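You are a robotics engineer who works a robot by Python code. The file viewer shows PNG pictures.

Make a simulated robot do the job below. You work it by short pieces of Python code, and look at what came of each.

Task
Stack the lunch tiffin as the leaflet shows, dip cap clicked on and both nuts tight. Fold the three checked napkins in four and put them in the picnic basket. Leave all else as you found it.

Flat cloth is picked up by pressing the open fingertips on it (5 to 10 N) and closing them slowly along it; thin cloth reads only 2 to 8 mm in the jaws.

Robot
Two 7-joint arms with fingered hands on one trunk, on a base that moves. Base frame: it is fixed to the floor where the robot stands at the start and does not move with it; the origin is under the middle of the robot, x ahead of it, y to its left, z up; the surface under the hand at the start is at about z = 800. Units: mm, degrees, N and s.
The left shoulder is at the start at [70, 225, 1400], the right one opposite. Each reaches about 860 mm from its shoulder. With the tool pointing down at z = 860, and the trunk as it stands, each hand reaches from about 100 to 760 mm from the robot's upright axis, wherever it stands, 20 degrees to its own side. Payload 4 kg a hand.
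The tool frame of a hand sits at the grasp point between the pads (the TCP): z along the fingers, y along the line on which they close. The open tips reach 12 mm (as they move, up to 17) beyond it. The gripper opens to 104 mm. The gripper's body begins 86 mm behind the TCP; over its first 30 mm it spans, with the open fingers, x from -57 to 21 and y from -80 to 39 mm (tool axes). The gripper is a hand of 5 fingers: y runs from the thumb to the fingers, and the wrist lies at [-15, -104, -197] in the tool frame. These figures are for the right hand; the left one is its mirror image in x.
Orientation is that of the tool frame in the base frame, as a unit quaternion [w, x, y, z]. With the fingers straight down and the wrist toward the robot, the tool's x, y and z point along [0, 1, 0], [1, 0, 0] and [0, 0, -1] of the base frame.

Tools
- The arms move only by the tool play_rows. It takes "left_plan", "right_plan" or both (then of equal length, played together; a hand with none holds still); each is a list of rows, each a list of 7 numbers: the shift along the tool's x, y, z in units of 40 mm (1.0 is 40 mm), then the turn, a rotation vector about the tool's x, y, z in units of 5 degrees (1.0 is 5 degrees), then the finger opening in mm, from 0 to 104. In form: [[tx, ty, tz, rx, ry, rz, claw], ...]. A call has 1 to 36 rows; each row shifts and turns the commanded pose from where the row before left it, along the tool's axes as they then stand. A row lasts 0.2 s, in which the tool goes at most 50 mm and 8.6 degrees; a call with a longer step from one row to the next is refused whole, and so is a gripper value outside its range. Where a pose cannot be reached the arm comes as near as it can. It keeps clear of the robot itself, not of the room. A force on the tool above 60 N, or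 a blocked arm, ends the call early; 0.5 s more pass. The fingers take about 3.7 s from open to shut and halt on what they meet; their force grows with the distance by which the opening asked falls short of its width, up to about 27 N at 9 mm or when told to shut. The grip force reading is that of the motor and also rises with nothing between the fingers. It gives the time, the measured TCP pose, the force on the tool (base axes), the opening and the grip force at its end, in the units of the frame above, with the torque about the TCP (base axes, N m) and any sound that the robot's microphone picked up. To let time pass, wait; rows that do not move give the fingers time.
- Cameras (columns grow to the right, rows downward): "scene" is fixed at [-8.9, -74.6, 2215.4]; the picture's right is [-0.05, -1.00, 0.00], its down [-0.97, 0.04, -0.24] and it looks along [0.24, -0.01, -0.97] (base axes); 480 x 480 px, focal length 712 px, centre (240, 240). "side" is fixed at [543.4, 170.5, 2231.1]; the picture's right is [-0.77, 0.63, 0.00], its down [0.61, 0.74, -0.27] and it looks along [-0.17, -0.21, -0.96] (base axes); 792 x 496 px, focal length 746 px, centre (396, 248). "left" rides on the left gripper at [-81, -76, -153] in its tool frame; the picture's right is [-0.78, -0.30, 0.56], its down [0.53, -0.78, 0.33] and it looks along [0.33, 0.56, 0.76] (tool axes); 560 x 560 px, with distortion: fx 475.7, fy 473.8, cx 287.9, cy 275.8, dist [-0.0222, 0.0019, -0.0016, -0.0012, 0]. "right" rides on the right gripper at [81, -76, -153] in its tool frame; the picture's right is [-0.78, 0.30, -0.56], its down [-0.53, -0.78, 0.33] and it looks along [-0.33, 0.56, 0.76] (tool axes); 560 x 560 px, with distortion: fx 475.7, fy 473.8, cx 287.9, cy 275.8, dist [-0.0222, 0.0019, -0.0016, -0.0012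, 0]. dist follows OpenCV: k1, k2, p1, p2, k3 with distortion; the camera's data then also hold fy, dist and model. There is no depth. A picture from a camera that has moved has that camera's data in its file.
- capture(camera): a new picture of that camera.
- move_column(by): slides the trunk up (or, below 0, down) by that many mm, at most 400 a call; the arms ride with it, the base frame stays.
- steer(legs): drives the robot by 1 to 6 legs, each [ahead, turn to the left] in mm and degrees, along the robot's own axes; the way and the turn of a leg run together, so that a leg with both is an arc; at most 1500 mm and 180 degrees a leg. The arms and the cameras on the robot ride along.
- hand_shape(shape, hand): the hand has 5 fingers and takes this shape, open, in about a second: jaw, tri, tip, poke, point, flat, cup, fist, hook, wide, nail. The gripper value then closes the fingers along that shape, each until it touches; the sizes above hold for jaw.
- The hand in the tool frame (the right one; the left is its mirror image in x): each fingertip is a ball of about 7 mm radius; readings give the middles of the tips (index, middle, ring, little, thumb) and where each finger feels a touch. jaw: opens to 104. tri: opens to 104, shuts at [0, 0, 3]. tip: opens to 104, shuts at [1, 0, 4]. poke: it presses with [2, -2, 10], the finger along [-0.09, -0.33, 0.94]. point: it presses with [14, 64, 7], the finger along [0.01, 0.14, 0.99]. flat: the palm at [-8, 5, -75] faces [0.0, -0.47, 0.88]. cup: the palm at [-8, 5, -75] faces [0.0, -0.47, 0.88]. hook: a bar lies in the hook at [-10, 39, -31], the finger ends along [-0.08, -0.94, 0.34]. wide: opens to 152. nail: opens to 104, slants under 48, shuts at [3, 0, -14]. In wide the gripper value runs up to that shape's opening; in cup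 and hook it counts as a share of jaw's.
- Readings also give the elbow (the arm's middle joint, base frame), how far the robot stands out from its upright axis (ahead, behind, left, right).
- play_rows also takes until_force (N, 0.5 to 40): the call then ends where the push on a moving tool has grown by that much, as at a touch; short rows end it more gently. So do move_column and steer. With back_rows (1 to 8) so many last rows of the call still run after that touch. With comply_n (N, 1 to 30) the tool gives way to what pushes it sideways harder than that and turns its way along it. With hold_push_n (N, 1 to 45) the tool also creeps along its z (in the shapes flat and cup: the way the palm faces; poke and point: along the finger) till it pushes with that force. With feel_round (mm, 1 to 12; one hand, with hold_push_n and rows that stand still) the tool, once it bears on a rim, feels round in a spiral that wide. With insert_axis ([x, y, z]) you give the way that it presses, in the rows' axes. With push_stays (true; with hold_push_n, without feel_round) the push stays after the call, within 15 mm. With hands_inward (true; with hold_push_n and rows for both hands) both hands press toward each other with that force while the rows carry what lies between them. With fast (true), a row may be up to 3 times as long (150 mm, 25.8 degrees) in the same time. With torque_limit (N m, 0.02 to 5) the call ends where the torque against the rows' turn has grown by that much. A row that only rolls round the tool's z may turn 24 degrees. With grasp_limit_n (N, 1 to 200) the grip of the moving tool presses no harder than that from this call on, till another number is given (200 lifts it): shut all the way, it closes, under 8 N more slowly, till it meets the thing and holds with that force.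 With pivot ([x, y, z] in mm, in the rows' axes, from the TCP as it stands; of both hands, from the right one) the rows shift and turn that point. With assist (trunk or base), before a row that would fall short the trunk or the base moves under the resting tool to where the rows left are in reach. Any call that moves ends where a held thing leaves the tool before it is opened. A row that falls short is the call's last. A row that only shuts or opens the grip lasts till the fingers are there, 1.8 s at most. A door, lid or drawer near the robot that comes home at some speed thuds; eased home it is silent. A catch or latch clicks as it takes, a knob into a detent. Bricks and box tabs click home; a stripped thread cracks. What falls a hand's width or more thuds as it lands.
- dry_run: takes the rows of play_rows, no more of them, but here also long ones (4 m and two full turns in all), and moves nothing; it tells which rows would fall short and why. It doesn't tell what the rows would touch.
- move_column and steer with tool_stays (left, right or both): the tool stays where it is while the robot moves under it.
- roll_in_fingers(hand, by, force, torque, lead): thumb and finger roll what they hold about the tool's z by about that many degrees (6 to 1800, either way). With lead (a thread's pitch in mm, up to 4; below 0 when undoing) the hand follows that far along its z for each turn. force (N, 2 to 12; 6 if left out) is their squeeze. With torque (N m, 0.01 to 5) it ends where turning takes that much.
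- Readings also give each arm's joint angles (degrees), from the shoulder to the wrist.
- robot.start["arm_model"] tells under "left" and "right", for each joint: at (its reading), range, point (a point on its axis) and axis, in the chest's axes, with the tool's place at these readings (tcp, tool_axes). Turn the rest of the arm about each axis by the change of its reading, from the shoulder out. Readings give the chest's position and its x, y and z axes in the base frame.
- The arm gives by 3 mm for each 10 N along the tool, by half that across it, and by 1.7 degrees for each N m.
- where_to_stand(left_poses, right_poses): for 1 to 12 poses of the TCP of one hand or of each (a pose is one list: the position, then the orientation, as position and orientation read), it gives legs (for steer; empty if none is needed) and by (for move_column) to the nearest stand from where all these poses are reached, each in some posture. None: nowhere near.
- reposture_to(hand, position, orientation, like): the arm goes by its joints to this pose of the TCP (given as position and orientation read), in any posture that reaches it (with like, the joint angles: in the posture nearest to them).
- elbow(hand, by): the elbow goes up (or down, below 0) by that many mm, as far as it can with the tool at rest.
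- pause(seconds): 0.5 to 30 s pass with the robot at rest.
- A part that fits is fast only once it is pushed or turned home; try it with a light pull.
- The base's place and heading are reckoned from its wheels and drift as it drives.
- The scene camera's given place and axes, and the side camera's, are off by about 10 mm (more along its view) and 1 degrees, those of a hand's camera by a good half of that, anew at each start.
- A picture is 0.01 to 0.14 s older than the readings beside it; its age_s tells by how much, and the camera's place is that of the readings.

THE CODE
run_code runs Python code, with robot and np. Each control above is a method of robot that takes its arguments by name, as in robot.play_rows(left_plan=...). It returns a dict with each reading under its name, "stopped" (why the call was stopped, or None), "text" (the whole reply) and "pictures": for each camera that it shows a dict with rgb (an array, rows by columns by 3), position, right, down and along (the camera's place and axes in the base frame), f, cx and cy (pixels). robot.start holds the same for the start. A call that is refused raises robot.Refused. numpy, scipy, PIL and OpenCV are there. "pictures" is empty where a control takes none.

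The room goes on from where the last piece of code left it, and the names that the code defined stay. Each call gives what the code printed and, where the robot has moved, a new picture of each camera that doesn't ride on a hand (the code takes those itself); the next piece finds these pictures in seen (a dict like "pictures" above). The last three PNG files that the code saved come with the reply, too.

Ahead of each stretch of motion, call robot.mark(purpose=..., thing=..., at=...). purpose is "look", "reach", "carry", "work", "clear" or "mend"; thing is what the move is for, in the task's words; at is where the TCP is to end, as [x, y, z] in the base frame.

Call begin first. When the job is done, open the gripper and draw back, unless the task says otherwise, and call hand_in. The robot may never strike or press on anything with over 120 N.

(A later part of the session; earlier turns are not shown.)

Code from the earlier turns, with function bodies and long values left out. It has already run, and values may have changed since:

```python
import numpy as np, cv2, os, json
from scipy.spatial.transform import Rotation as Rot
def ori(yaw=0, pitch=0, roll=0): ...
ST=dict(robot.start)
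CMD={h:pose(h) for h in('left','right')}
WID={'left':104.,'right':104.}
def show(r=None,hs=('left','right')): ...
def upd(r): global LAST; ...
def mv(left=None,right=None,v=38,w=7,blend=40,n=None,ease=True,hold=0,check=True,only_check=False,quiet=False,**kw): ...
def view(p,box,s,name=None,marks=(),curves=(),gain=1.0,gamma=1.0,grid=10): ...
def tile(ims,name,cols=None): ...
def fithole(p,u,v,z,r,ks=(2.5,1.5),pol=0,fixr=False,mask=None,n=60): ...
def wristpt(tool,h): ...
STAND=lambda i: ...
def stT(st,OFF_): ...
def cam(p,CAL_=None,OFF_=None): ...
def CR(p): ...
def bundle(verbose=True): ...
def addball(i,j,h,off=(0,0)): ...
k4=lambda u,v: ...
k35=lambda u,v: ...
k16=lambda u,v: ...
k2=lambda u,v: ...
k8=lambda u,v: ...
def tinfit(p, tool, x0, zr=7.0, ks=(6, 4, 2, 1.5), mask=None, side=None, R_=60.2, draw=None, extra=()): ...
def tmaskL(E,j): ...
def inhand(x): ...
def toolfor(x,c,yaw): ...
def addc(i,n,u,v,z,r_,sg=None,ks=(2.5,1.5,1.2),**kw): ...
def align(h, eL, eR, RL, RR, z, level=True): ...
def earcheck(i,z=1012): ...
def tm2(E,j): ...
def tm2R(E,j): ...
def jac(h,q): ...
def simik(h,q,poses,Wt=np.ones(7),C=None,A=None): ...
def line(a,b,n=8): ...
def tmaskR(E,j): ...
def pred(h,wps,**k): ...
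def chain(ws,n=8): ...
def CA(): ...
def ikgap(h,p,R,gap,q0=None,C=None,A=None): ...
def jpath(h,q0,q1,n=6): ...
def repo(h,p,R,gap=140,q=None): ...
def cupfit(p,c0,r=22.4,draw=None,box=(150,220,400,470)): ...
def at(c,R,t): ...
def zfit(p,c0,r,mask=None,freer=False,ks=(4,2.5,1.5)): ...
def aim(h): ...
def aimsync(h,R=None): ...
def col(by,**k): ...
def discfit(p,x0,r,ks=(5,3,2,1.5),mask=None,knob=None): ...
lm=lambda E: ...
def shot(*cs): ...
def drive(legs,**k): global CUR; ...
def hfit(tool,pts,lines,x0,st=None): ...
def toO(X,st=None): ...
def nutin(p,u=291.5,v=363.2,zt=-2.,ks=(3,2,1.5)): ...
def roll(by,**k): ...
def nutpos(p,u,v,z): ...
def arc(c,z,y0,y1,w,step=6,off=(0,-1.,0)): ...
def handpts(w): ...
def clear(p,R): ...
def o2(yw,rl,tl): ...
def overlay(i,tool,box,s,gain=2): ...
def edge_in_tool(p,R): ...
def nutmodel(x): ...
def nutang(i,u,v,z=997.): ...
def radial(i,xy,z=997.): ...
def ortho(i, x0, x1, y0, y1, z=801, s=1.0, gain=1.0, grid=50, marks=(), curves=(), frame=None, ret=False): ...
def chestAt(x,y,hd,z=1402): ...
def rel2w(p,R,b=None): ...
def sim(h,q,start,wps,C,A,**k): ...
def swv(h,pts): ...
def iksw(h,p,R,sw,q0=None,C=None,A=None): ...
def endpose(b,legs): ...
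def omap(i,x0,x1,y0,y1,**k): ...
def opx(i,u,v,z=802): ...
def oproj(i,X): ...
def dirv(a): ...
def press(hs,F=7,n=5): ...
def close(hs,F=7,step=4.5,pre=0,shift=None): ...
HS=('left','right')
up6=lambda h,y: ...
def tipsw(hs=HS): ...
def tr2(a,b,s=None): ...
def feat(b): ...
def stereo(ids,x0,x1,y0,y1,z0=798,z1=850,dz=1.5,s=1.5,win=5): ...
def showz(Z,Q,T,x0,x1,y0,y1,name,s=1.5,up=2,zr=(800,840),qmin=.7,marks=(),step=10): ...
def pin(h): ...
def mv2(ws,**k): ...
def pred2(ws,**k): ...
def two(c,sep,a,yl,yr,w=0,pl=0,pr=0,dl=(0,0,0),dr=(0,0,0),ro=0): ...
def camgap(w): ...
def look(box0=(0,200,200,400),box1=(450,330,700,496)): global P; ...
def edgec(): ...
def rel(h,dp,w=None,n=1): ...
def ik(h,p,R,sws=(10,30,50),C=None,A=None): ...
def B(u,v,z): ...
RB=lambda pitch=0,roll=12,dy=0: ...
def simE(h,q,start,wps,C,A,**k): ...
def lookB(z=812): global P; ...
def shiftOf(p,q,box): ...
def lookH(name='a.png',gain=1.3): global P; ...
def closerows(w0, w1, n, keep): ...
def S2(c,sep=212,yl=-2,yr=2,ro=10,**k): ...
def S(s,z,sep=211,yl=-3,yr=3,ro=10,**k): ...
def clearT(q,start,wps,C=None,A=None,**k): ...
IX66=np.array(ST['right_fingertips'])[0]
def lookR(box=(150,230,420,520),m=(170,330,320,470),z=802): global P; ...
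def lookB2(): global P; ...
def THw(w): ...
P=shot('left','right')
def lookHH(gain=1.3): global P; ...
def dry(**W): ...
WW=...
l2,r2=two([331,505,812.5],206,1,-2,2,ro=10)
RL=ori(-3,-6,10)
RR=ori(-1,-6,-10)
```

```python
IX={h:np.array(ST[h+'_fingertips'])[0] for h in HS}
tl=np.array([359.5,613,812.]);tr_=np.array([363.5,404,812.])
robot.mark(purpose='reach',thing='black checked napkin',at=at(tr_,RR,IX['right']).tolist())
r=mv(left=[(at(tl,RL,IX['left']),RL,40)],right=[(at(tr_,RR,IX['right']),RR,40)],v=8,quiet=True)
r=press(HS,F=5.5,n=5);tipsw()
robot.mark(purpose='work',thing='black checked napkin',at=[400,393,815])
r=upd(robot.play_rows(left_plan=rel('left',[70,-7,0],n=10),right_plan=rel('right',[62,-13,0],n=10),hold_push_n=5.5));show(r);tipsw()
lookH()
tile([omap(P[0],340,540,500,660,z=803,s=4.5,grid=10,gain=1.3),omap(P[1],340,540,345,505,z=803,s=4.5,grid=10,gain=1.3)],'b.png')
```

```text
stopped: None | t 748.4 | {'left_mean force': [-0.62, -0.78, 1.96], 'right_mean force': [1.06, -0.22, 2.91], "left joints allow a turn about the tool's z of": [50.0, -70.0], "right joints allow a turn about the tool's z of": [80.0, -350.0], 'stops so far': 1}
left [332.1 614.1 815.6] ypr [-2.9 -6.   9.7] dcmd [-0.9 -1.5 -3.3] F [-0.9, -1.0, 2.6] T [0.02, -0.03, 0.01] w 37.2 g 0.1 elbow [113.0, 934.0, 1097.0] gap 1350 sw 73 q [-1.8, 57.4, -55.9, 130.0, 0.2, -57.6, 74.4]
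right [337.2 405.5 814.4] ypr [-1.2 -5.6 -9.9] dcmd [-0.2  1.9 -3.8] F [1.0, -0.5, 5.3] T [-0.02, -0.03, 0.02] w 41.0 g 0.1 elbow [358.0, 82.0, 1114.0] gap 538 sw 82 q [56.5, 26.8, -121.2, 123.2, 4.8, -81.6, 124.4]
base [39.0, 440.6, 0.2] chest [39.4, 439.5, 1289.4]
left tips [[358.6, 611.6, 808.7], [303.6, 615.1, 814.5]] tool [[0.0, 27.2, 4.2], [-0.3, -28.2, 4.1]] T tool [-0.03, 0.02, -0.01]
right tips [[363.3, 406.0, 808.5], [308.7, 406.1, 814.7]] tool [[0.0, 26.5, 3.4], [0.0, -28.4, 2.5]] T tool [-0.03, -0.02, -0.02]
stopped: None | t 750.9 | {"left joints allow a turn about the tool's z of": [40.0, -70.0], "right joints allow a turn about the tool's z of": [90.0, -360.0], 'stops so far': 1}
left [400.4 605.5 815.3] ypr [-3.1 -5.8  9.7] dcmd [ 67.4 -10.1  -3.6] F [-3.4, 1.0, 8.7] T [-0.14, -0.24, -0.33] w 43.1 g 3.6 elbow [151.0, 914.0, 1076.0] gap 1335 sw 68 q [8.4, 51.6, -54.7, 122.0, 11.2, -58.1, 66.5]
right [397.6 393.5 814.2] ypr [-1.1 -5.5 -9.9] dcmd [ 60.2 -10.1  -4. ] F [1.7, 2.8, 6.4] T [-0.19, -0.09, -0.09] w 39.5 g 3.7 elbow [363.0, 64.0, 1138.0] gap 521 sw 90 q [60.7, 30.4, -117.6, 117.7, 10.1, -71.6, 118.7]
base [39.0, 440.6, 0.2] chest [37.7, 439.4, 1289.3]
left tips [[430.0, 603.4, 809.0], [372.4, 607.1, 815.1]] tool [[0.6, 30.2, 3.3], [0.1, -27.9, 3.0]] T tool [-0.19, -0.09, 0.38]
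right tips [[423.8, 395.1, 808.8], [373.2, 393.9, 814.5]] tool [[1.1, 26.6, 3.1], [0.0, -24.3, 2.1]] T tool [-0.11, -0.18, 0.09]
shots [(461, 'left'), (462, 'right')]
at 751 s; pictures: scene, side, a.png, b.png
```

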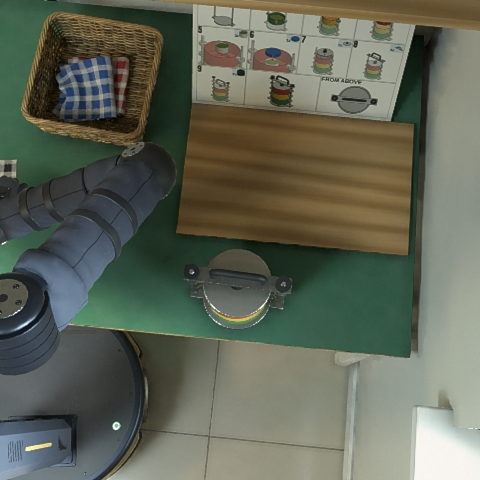

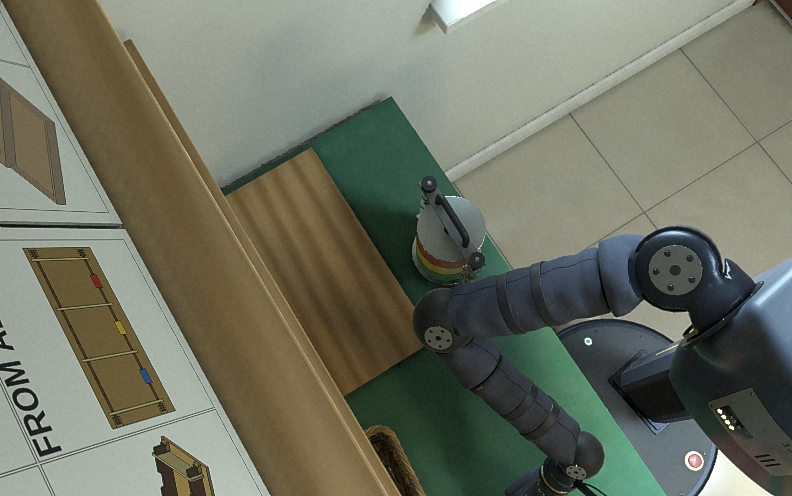

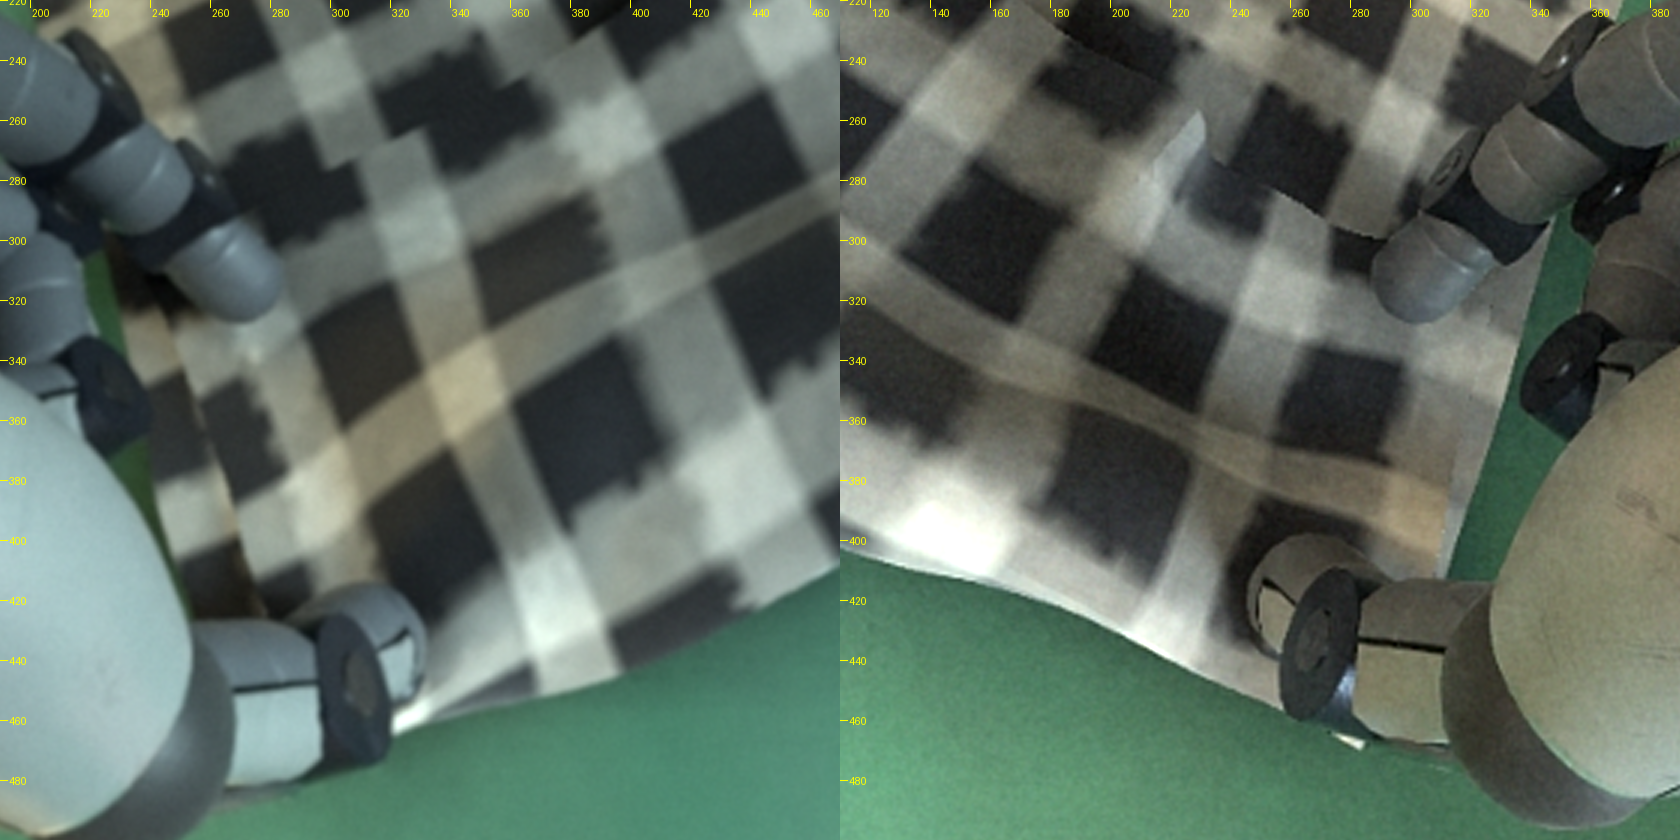

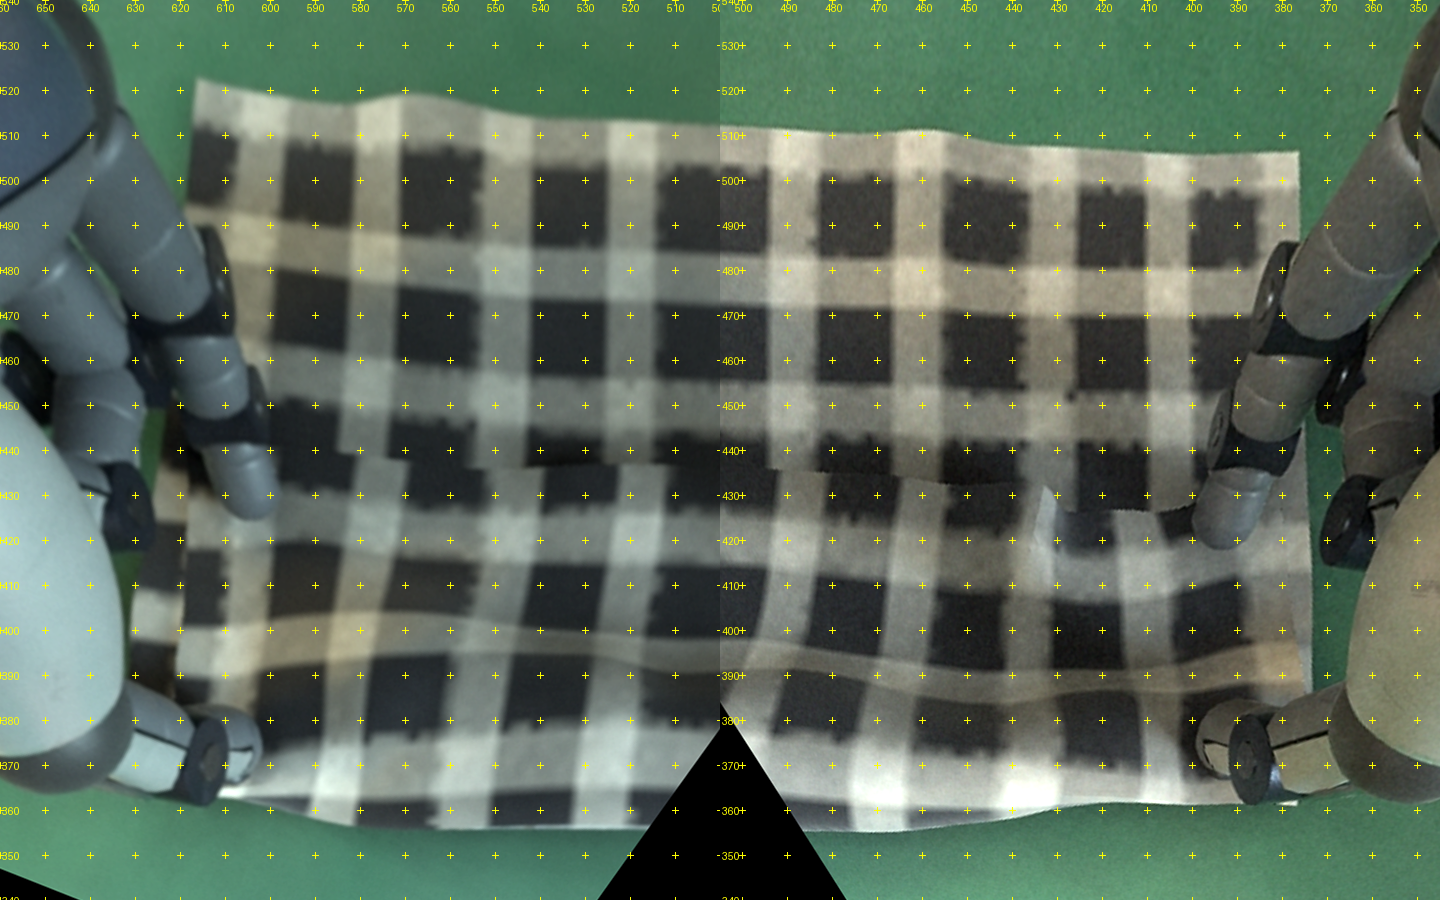

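```python
robot.mark(purpose='work',thing='black checked napkin',at=[467,388,815])
WID['left']=WID['right']=46
r=upd(robot.play_rows(left_plan=rel('left',[76,-6,0],n=11),right_plan=rel('right',[70,-5,0],n=11),hold_push_n=5.5));show(r);tipsw()
lookH()
tile([omap(P[0],380,560,500,660,z=803,s=4.8,grid=10,gain=1.3),omap(P[1],380,560,345,505,z=803,s=4.8,grid=10,gain=1.3)],'b.png')
```

```text
stopped: None | t 753.7 | {"left joints allow a turn about the tool's z of": [40.0, -80.0], "right joints allow a turn about the tool's z of": [110.0, -360.0], 'stops so far': 1}
left [477.1 600.5 816. ] ypr [-3.  -5.8  9.7] dcmd [144.1 -15.1  -2.9] F [-3.4, 1.5, 8.0] T [-0.28, -0.21, -0.16] w 43.5 g 0.1 elbow [197.0, 888.0, 1062.0] gap 1315 sw 64 q [18.5, 45.2, -53.9, 110.7, 20.8, -58.0, 58.3]
right [466.5 388.9 815. ] ypr [ -1.   -5.6 -10. ] dcmd [129.1 -14.7  -3.2] F [-2.0, 2.5, 8.9] T [-0.28, 0.08, -0.06] w 47.9 g 0.1 elbow [371.0, 63.1, 1155.0] gap 521 sw 94 q [64.3, 30.8, -113.7, 108.6, 17.6, -62.0, 111.4]
base [39.0, 440.6, 0.2] chest [37.5, 439.6, 1289.4]
left tips [[506.7, 596.8, 808.1], [445.7, 602.3, 816.2]] tool [[-0.8, 30.4, 5.1], [0.1, -31.3, 2.9]] T tool [-0.19, -0.25, 0.22]
right tips [[497.0, 390.0, 808.3], [435.8, 389.5, 815.0]] tool [[0.4, 31.0, 3.9], [0.1, -30.6, 3.0]] T tool [0.06, -0.27, 0.1]
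shots [(463, 'left'), (464, 'right')]
at 754 s; pictures: scene, side, a.png, b.png
```

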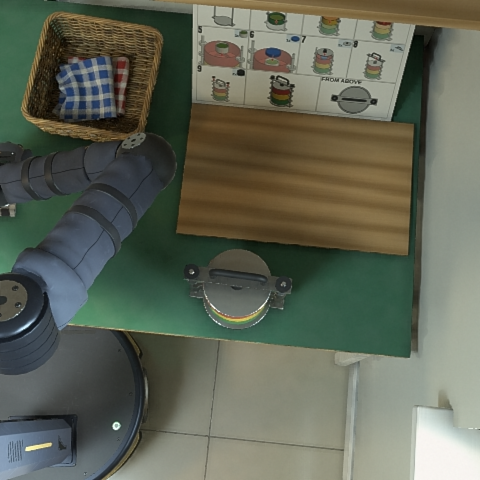

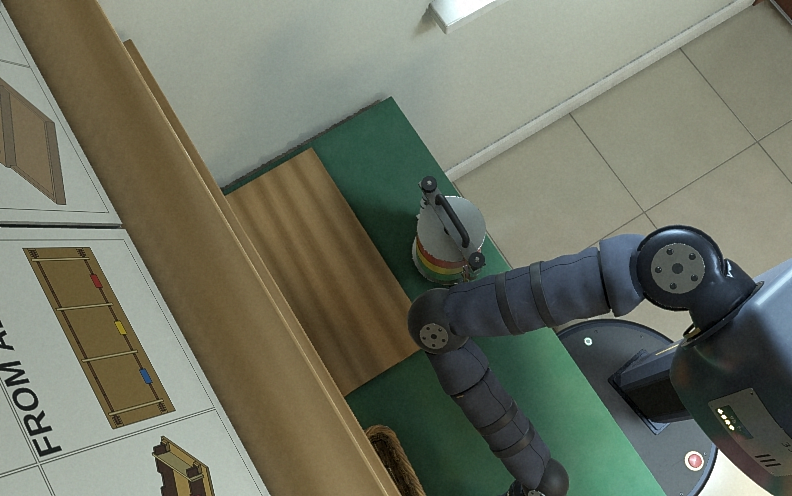

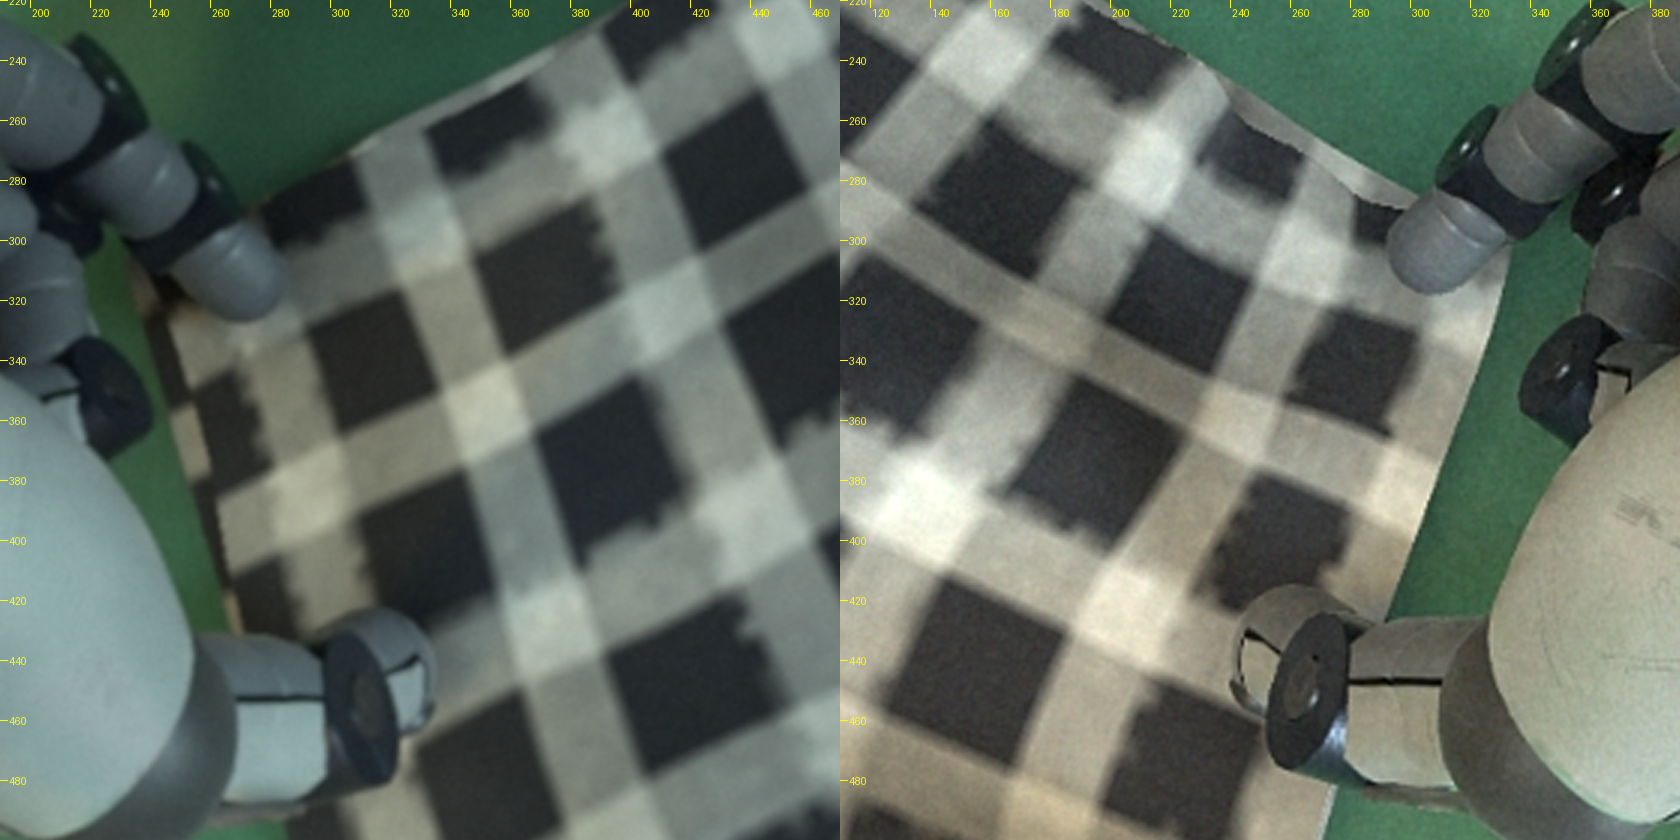

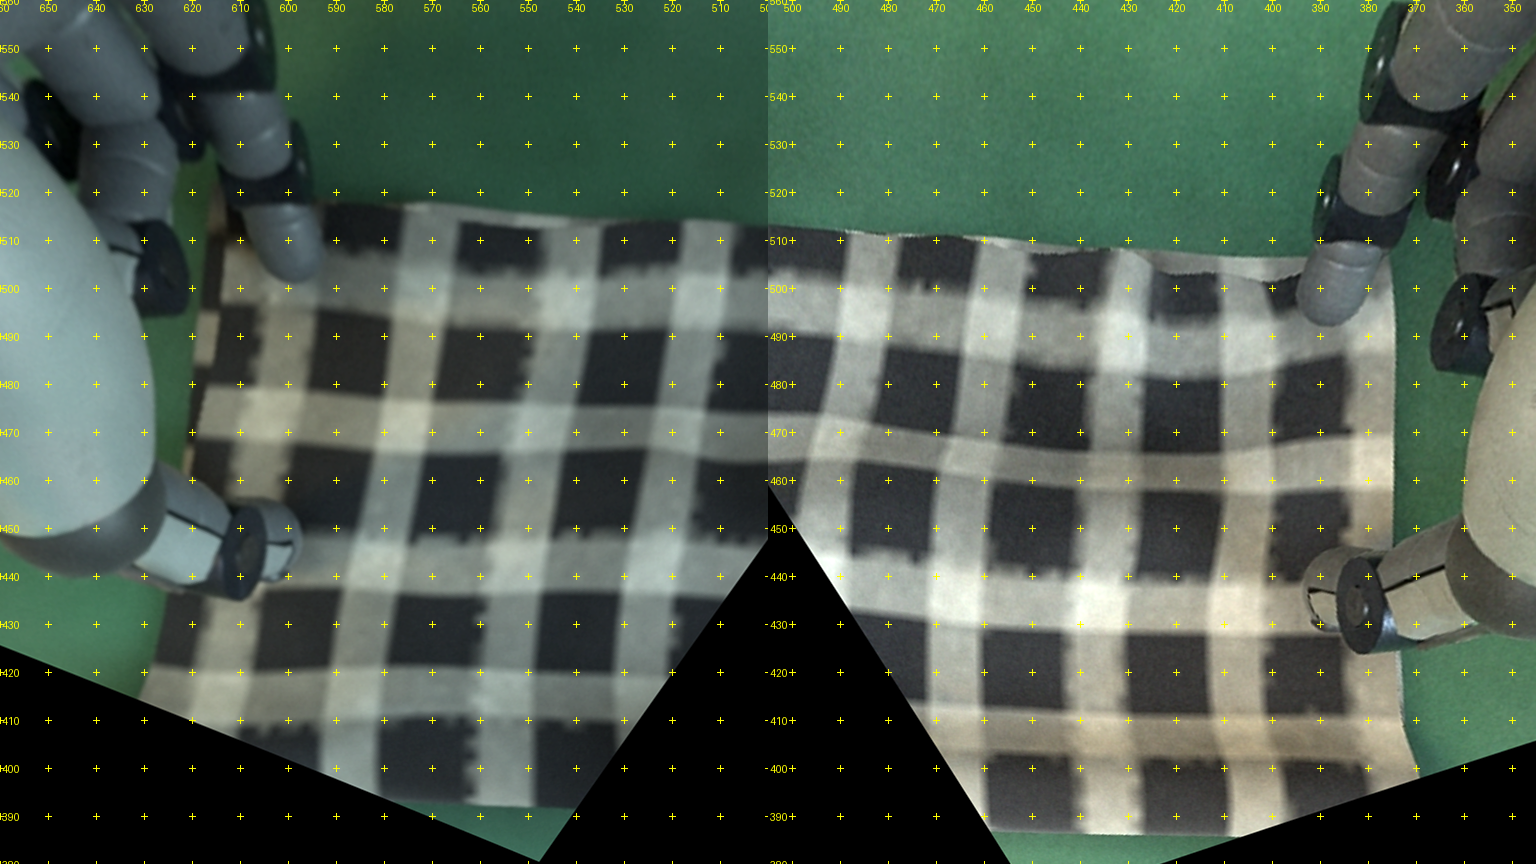

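```python
robot.mark(purpose='work',thing='black checked napkin',at=[467,384,815])
r=upd(robot.play_rows(left_plan=rel('left',[0.5,-6.5,0],n=3),right_plan=rel('right',[1,-5,0],n=3),hold_push_n=5));show(r);tipsw()
for h in HS: aimsync(h)
RP=ori(84,-1,0)
pi_=np.array([460,622.5,808.5])
pP=at(pi_,RP,IX66);print(pP)
pl0,pr0=CMD['left'][0],CMD['right'][0]
Lw=[(pl0+[0,0,25],CMD['left'][1],46),(np.array([470,720,900.]),ori(0,0,10),46),(np.array([450,830,930.]),ori(0,0,10),46)]
Rw=[(pr0+[0,0,25],CMD['right'][1],46),(np.array([455,460,875.]),ori(35,-3,-5),55),(pP+[0,0,32],RP,66)]
mv(left=Lw,right=Rw,only_check=True,v=30,w=6)
C,A=CA()
simE('right',ST['right_joint angles'],CMD['right'],Rw,C,A,v=30,w=6)
simE('left',ST['left_joint angles'],CMD['left'],Lw,C,A,v=30,w=6)
lookH()
```

```text
stopped: None | t 754.8 | {"left joints allow a turn about the tool's z of": [210.0, -80.0], "right joints allow a turn about the tool's z of": [110.0, -360.0], 'stops so far': 1}
left [479.5 596.  815.8] ypr [-2.8 -5.9  9.7] dcmd [146.5 -19.6  -3.1] F [-2.0, 2.8, 4.0] T [-0.21, -0.31, -0.05] w 48.5 g 0.1 elbow [200.0, 884.0, 1059.0] gap 1312 sw 63 q [18.9, 44.2, -54.0, 110.4, 20.5, -58.8, 58.3]
right [468.7 384.6 816.2] ypr [-0.9 -5.7 -9.9] dcmd [131.3 -19.   -2. ] F [0.1, 3.6, 5.6] T [-0.25, -0.12, -0.13] w 50.4 g 0.0 elbow [370.0, 58.0, 1157.0] gap 516 sw 95 q [64.5, 31.6, -113.7, 109.0, 17.7, -61.5, 110.9]
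base [39.0, 440.6, 0.2] chest [38.6, 440.0, 1289.4]
left tips [[511.1, 594.5, 808.9], [448.1, 597.7, 816.1]] tool [[1.2, 32.2, 3.5], [0.1, -31.3, 2.9]] T tool [-0.31, -0.18, 0.12]
right tips [[501.7, 385.9, 808.4], [438.0, 385.2, 816.3]] tool [[0.4, 33.6, 4.7], [0.1, -30.6, 3.0]] T tool [-0.14, -0.24, 0.13]
[455.6 583.1 813.4]
17 rows every row is in reach
left fingertips at the last pose, as now bent (base frame): [[482.0, 831.0, 925.0], [447.0, 847.0, 975.0], [444.0, 865.0, 981.0], [443.0, 877.0, 985.0], [419.0, 830.0, 927.0]]
right fingertips at the last pose, as now bent (base frame): [[460.0, 616.0, 839.0], [465.0, 580.0, 893.0], [481.0, 575.0, 901.0], [493.0, 573.0, 906.0], [453.0, 553.0, 842.0]]
right margin [ 78.  12.   4.  31. 112.  53.  62.] elbows [[370.0, 55.0, 1164.0], [389.0, 72.0, 1189.0], [409.0, 100.0, 1211.0], [425.0, 140.0, 1229.0], [437.0, 197.0, 1250.0], [434.0, 277.0, 1283.0]] [ 431.  290. 1287.]
left margin [ 72.  53.  93.  21. 122.  54. 109.] elbows [[201.0, 886.0, 1062.0], [171.0, 940.0, 1117.0], [138.0, 983.0, 1202.0], [121.0, 996.0, 1290.0]] [ 120.  996. 1301.]
shots [(465, 'left'), (466, 'right')]
at 755 s; pictures: scene, side, a.png
```

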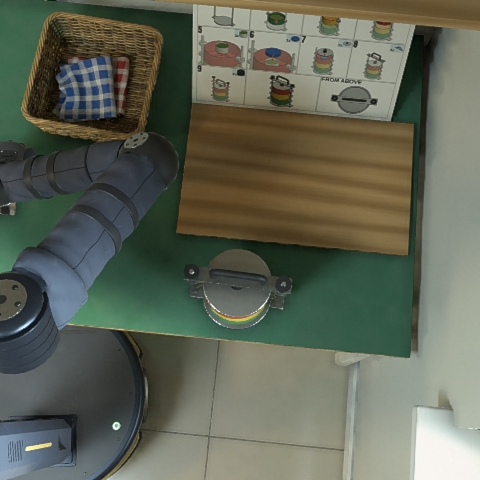

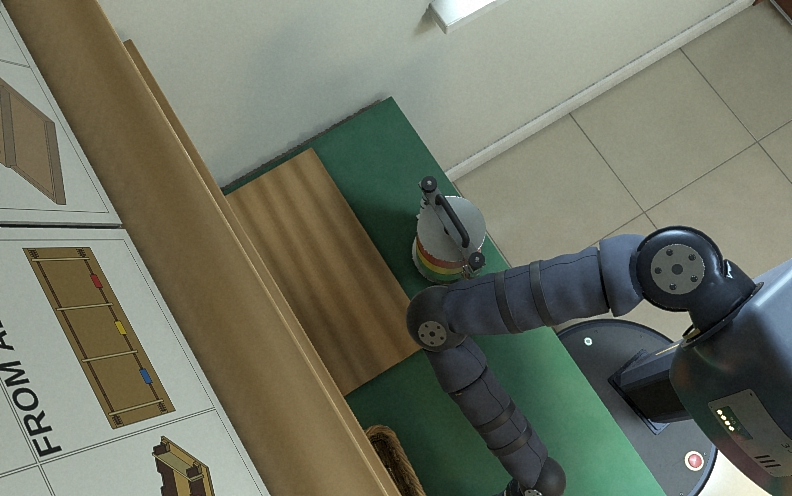

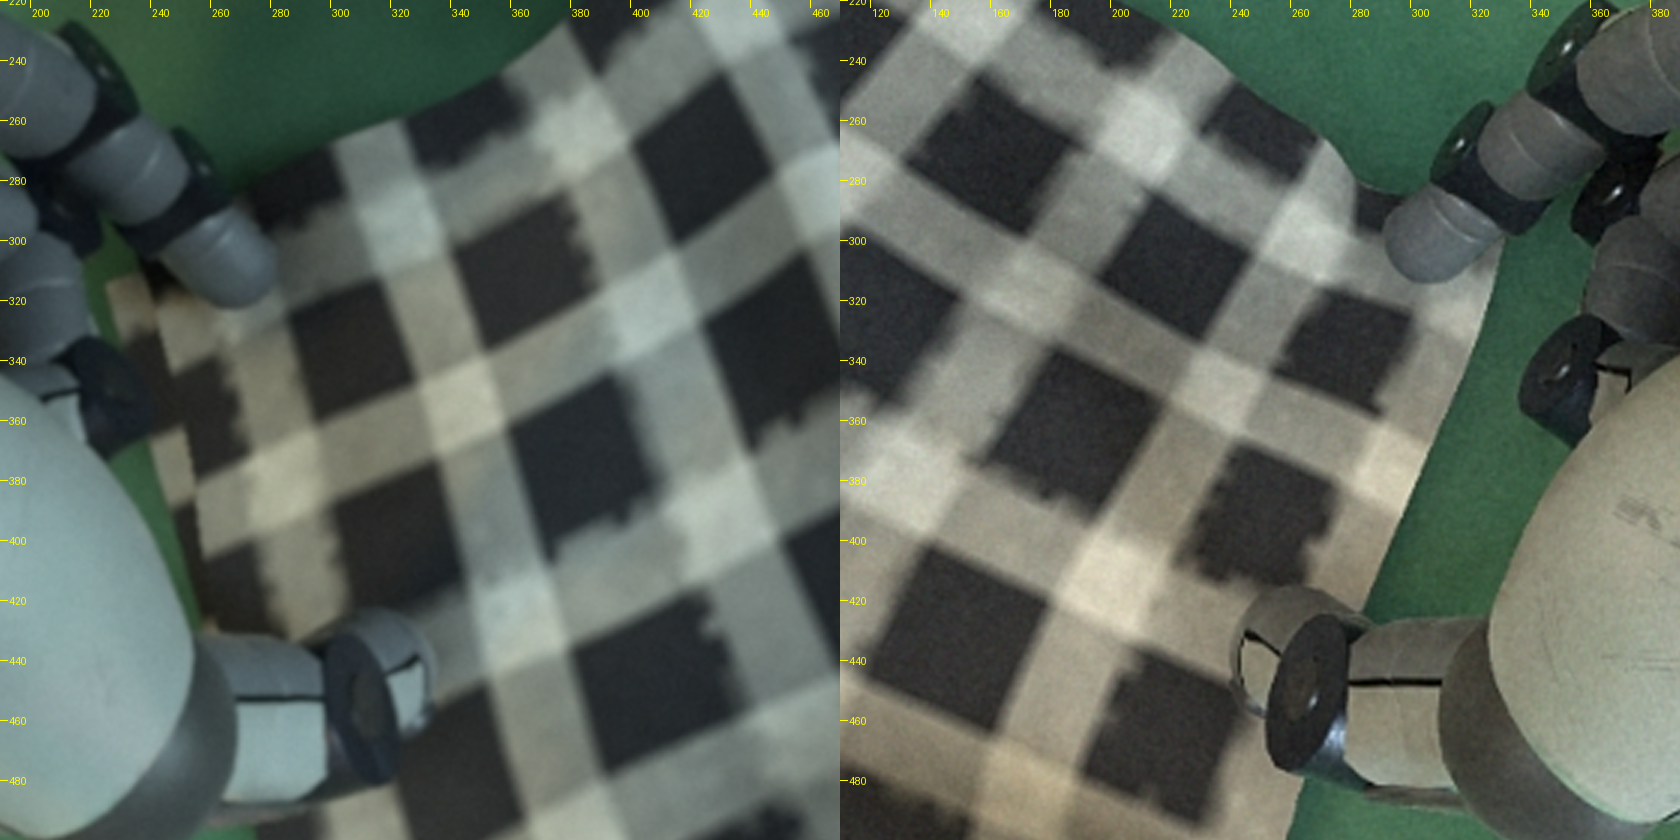

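```python
Lw=[(pl0+[0,0,25],CMD['left'][1],46),(np.array([470,700,895.]),ori(0,0,8),46),(np.array([450,785,930.]),ori(0,0,4),46)]
robot.mark(purpose='reach',thing='black checked napkin',at=(pP+[0,0,32]).tolist())
r=mv(left=Lw,right=Rw,v=30,w=6,blend=20,hold=2)
tipsw(('right',))
lookR(box=(0,100,460,560),m=(380,540,520,660),z=802)
```

```text
stopped: None | t 759.0 | {'left_mean force': [-2.66, -2.37, 1.06], 'right_mean force': [1.79, 0.89, -0.94], "left joints allow a turn about the tool's z of": [20.0, -120.0], "right joints allow a turn about the tool's z of": [0.0, 0.0], 'stops so far': 1}
left [450.5 785.6 929.9] ypr [-0.1 -0.4  4. ] dcmd [ 0.5  0.6 -0.1] F [-2.9, -2.2, 0.4] T [0.11, -0.47, 0.11] w 46.2 g 0.0 elbow [128.0, 993.0, 1255.0] gap 1410 sw 104 q [9.1, 86.2, -41.5, 126.5, 32.7, -41.4, 64.7]
right [456.6 583.9 844.9] ypr [83.8 -1.3 -0.5] dcmd [ 1.   0.8 -0.5] F [2.1, 1.0, -1.0] T [-0.07, 0.37, 0.17] w 65.7 g 0.2 elbow [436.0, 236.0, 1232.0] gap 701 sw 115 q [82.3, -0.7, -126.6, 83.5, 77.2, -17.6, 11.8]
base [39.0, 440.6, 0.2] chest [40.1, 439.8, 1287.6]
right tips [[460.7, 624.1, 840.5], [452.2, 543.7, 842.9]] tool [[0.2, 40.5, 3.5], [0.0, -40.4, 2.9]] T tool [0.11, 0.36, -0.18]
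shots [(467, 'right')]
at 759 s; pictures: scene, side
```

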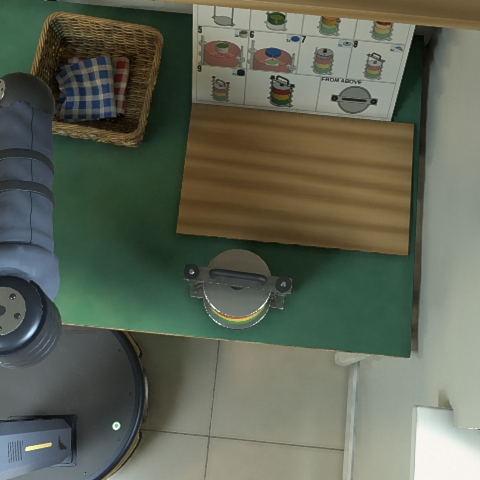

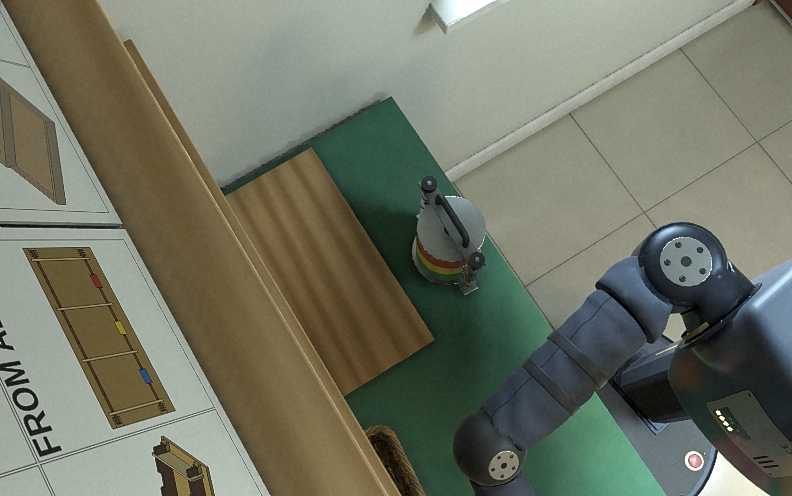

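```python
tile([view(P[0],(0,150,410,560),2,grid=20,gain=1.2),omap(P[0],380,540,520,660,z=802,s=5.2,grid=10,gain=1.2)],'d.png')
pP=at([462,623,811],RP,IX66)
dry(right=[(pP,RP,66),(pP+[-2,-20,-4],RP,10),(pP+[0,-30,45],RP,0),(pP+[10,-60,110],ori(83,0,6),0),(pP+[60,-110,220],RB(),0),(B(0,215,1040),RB(),0)])
```

```text
every row is in reach
at 759 s; pictures: scene, side, d.png
```

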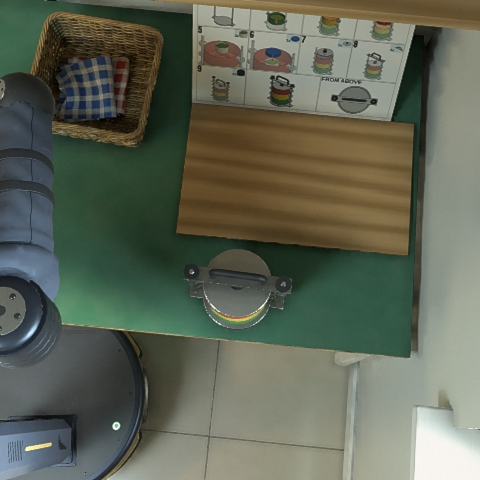

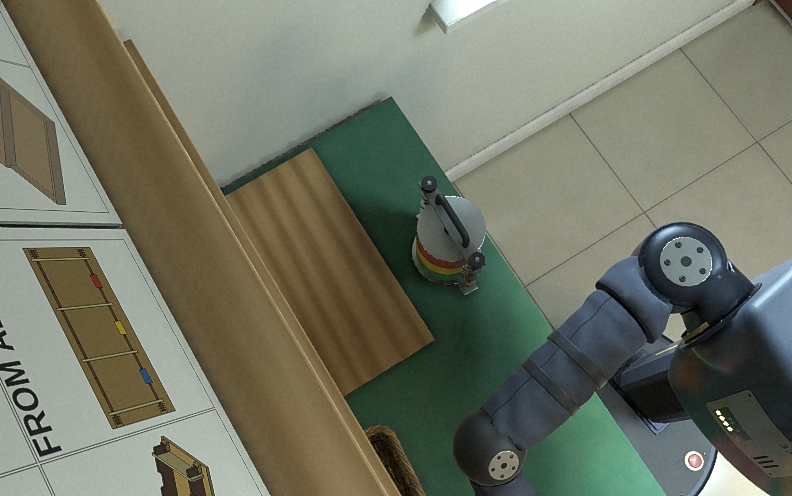

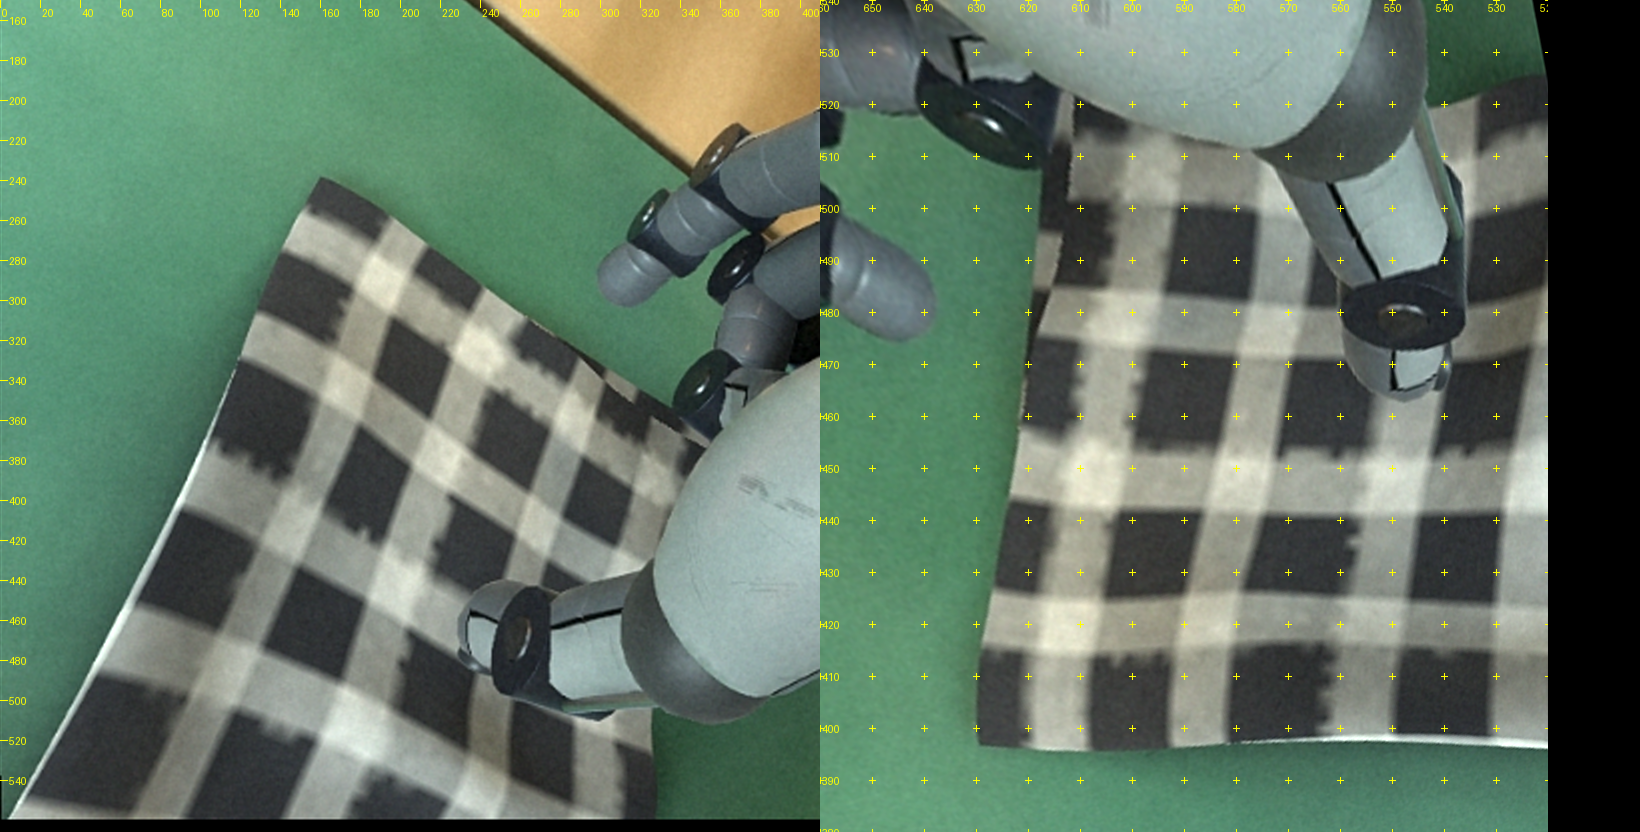

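```python
IX66=np.array(ST['right_fingertips'])[0]
pP=at([467,624.3,811.],RP,IX66)
robot.mark(purpose='reach',thing='black checked napkin',at=pP.tolist())
r=mv(right=[(pP,RP,66)],v=10,hold=1,quiet=True)
r=press(('right',),F=7,n=5);tipsw(('right',))
def lookR(box=(150,230,420,520),m=(170,330,320,470),z=802,gain=1.3):
    global P
    p=shot('right');p=p[0] if isinstance(p,list) else p;P=[p]
    tile([view(p,box,2.8,grid=20,gain=gain),omap(p,*m,z=z,s=5.2,grid=10,gain=gain)],'d.png')
lookR(m=(390,540,520,660))
```

```text
stopped: None | t 761.5 | {'left_mean force': [-2.52, -1.31, 1.36], 'right_mean force': [-0.02, -0.9, 5.55], 'right_touch': [[2.5, 42.4, 12.2], None, None, None, None], "right joints allow a turn about the tool's z of": [0.0, 0.0], 'stops so far': 1}
right [464.2 585.3 812. ] ypr [83.7 -0.3 -0.4] dcmd [ 1.2  1.2 -3.2] F [-1.3, -1.7, 8.4] T [0.43, -0.12, -0.15] w 67.6 g 0.1 elbow [422.0, 225.0, 1178.0] gap 688 sw 103 q [72.1, 1.5, -119.3, 76.6, 78.1, -21.3, -0.7]
base [39.0, 440.6, 0.2] chest [39.1, 439.0, 1288.7]
right tips [[467.8, 623.5, 808.1], [459.7, 545.1, 809.3]] tool [[0.6, 38.4, 3.7], [0.0, -40.4, 2.9]] T tool [-0.44, -0.07, 0.15]
shots [(468, 'right')]
at 762 s; pictures: scene, side, d.png
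```

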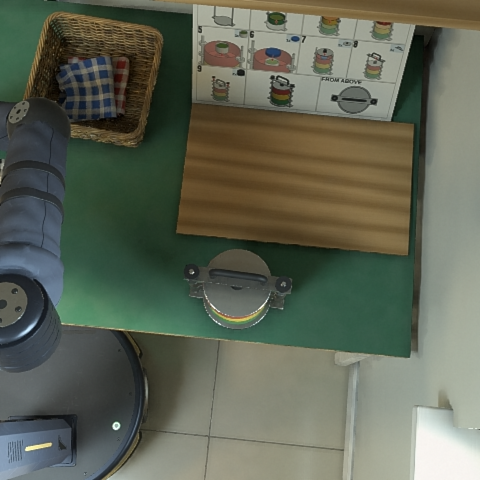

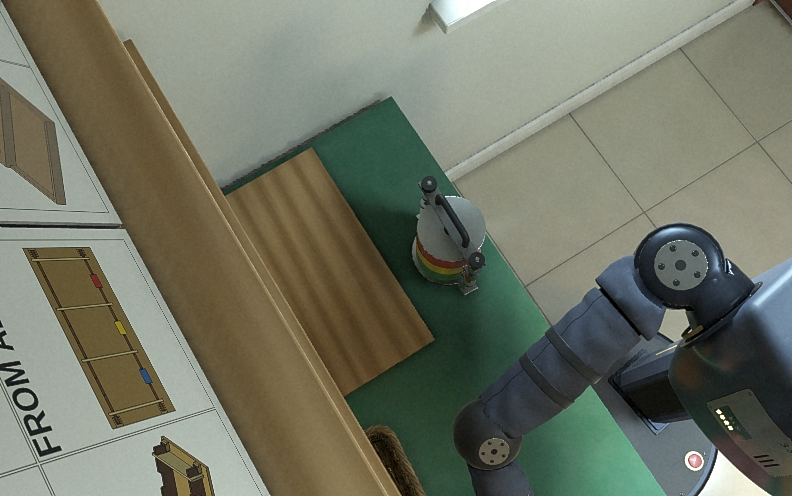

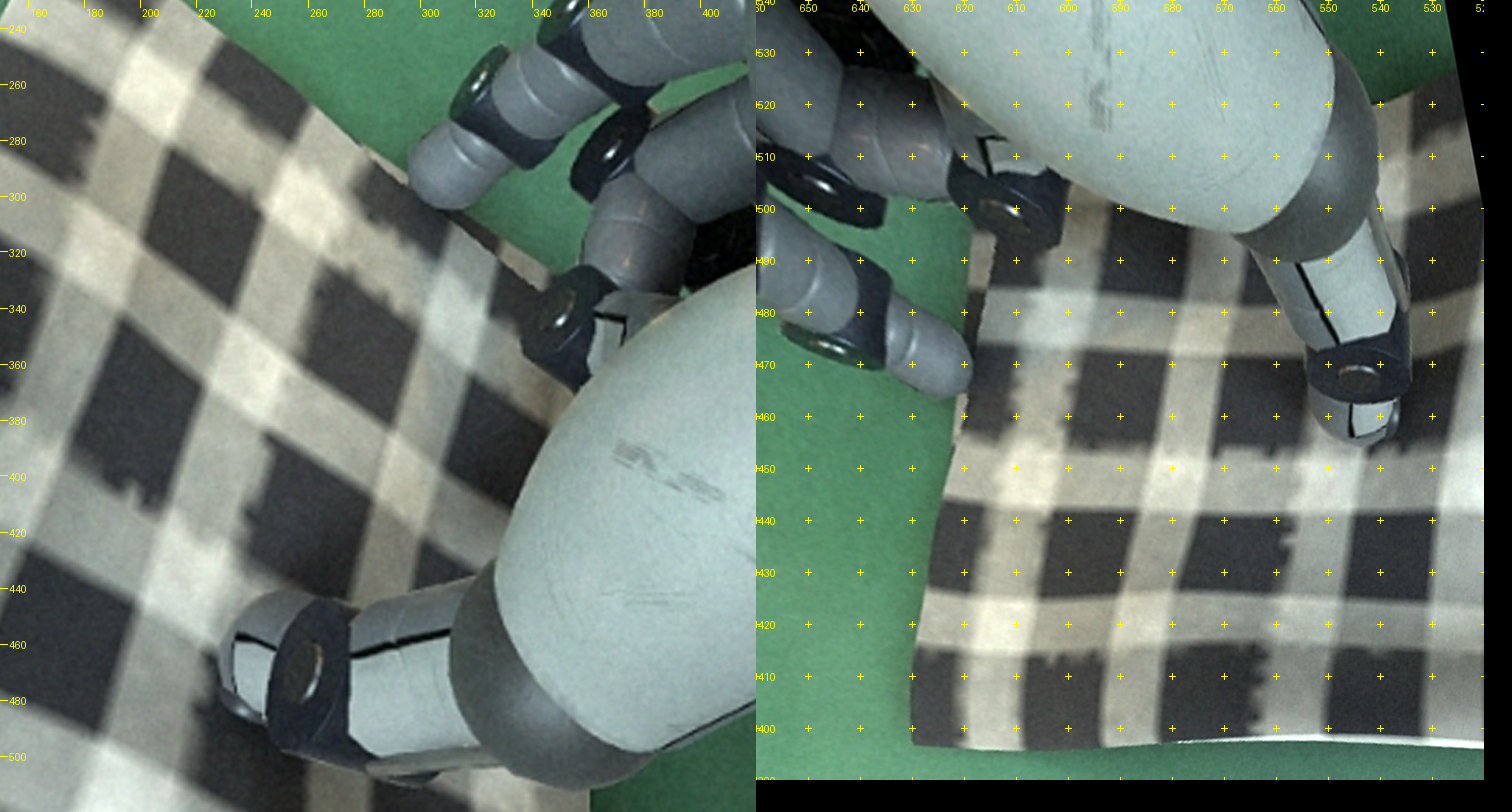

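```python
robot.mark(purpose='reach',thing='black checked napkin',at=[463,572,811])
r=upd(robot.play_rows(right_plan=closerows(66,38,8,-0.8),hold_push_n=8));WID['right']=38;show(r,('right',));tipsw(('right',))
lookR(m=(390,540,510,650))
```

```text
stopped: None | t 763.6 | {'right_touch': [[3.9, 22.0, 11.4], None, None, None, None], "right joints allow a turn about the tool's z of": [0.0, 0.0], 'stops so far': 1}
right [462.2 577.  811.5] ypr [83.9 -0.6 -0.5] dcmd [-0.8 -7.1 -3.7] F [0.7, 3.7, 5.5] T [0.33, 0.13, 0.12] w 35.3 g 9.6 elbow [423.0, 217.0, 1179.0] gap 680 sw 103 q [72.4, 2.9, -119.5, 78.3, 76.9, -21.3, 0.2]
base [39.0, 440.6, 0.2] chest [39.4, 440.3, 1288.6]
right tips [[463.4, 598.1, 808.1], [459.5, 557.6, 811.2]] tool [[1.0, 21.1, 3.2], [0.6, -19.6, 0.5]] T tool [-0.31, 0.16, -0.12]
shots [(469, 'right')]
at 764 s; pictures: scene, side, d.png
```

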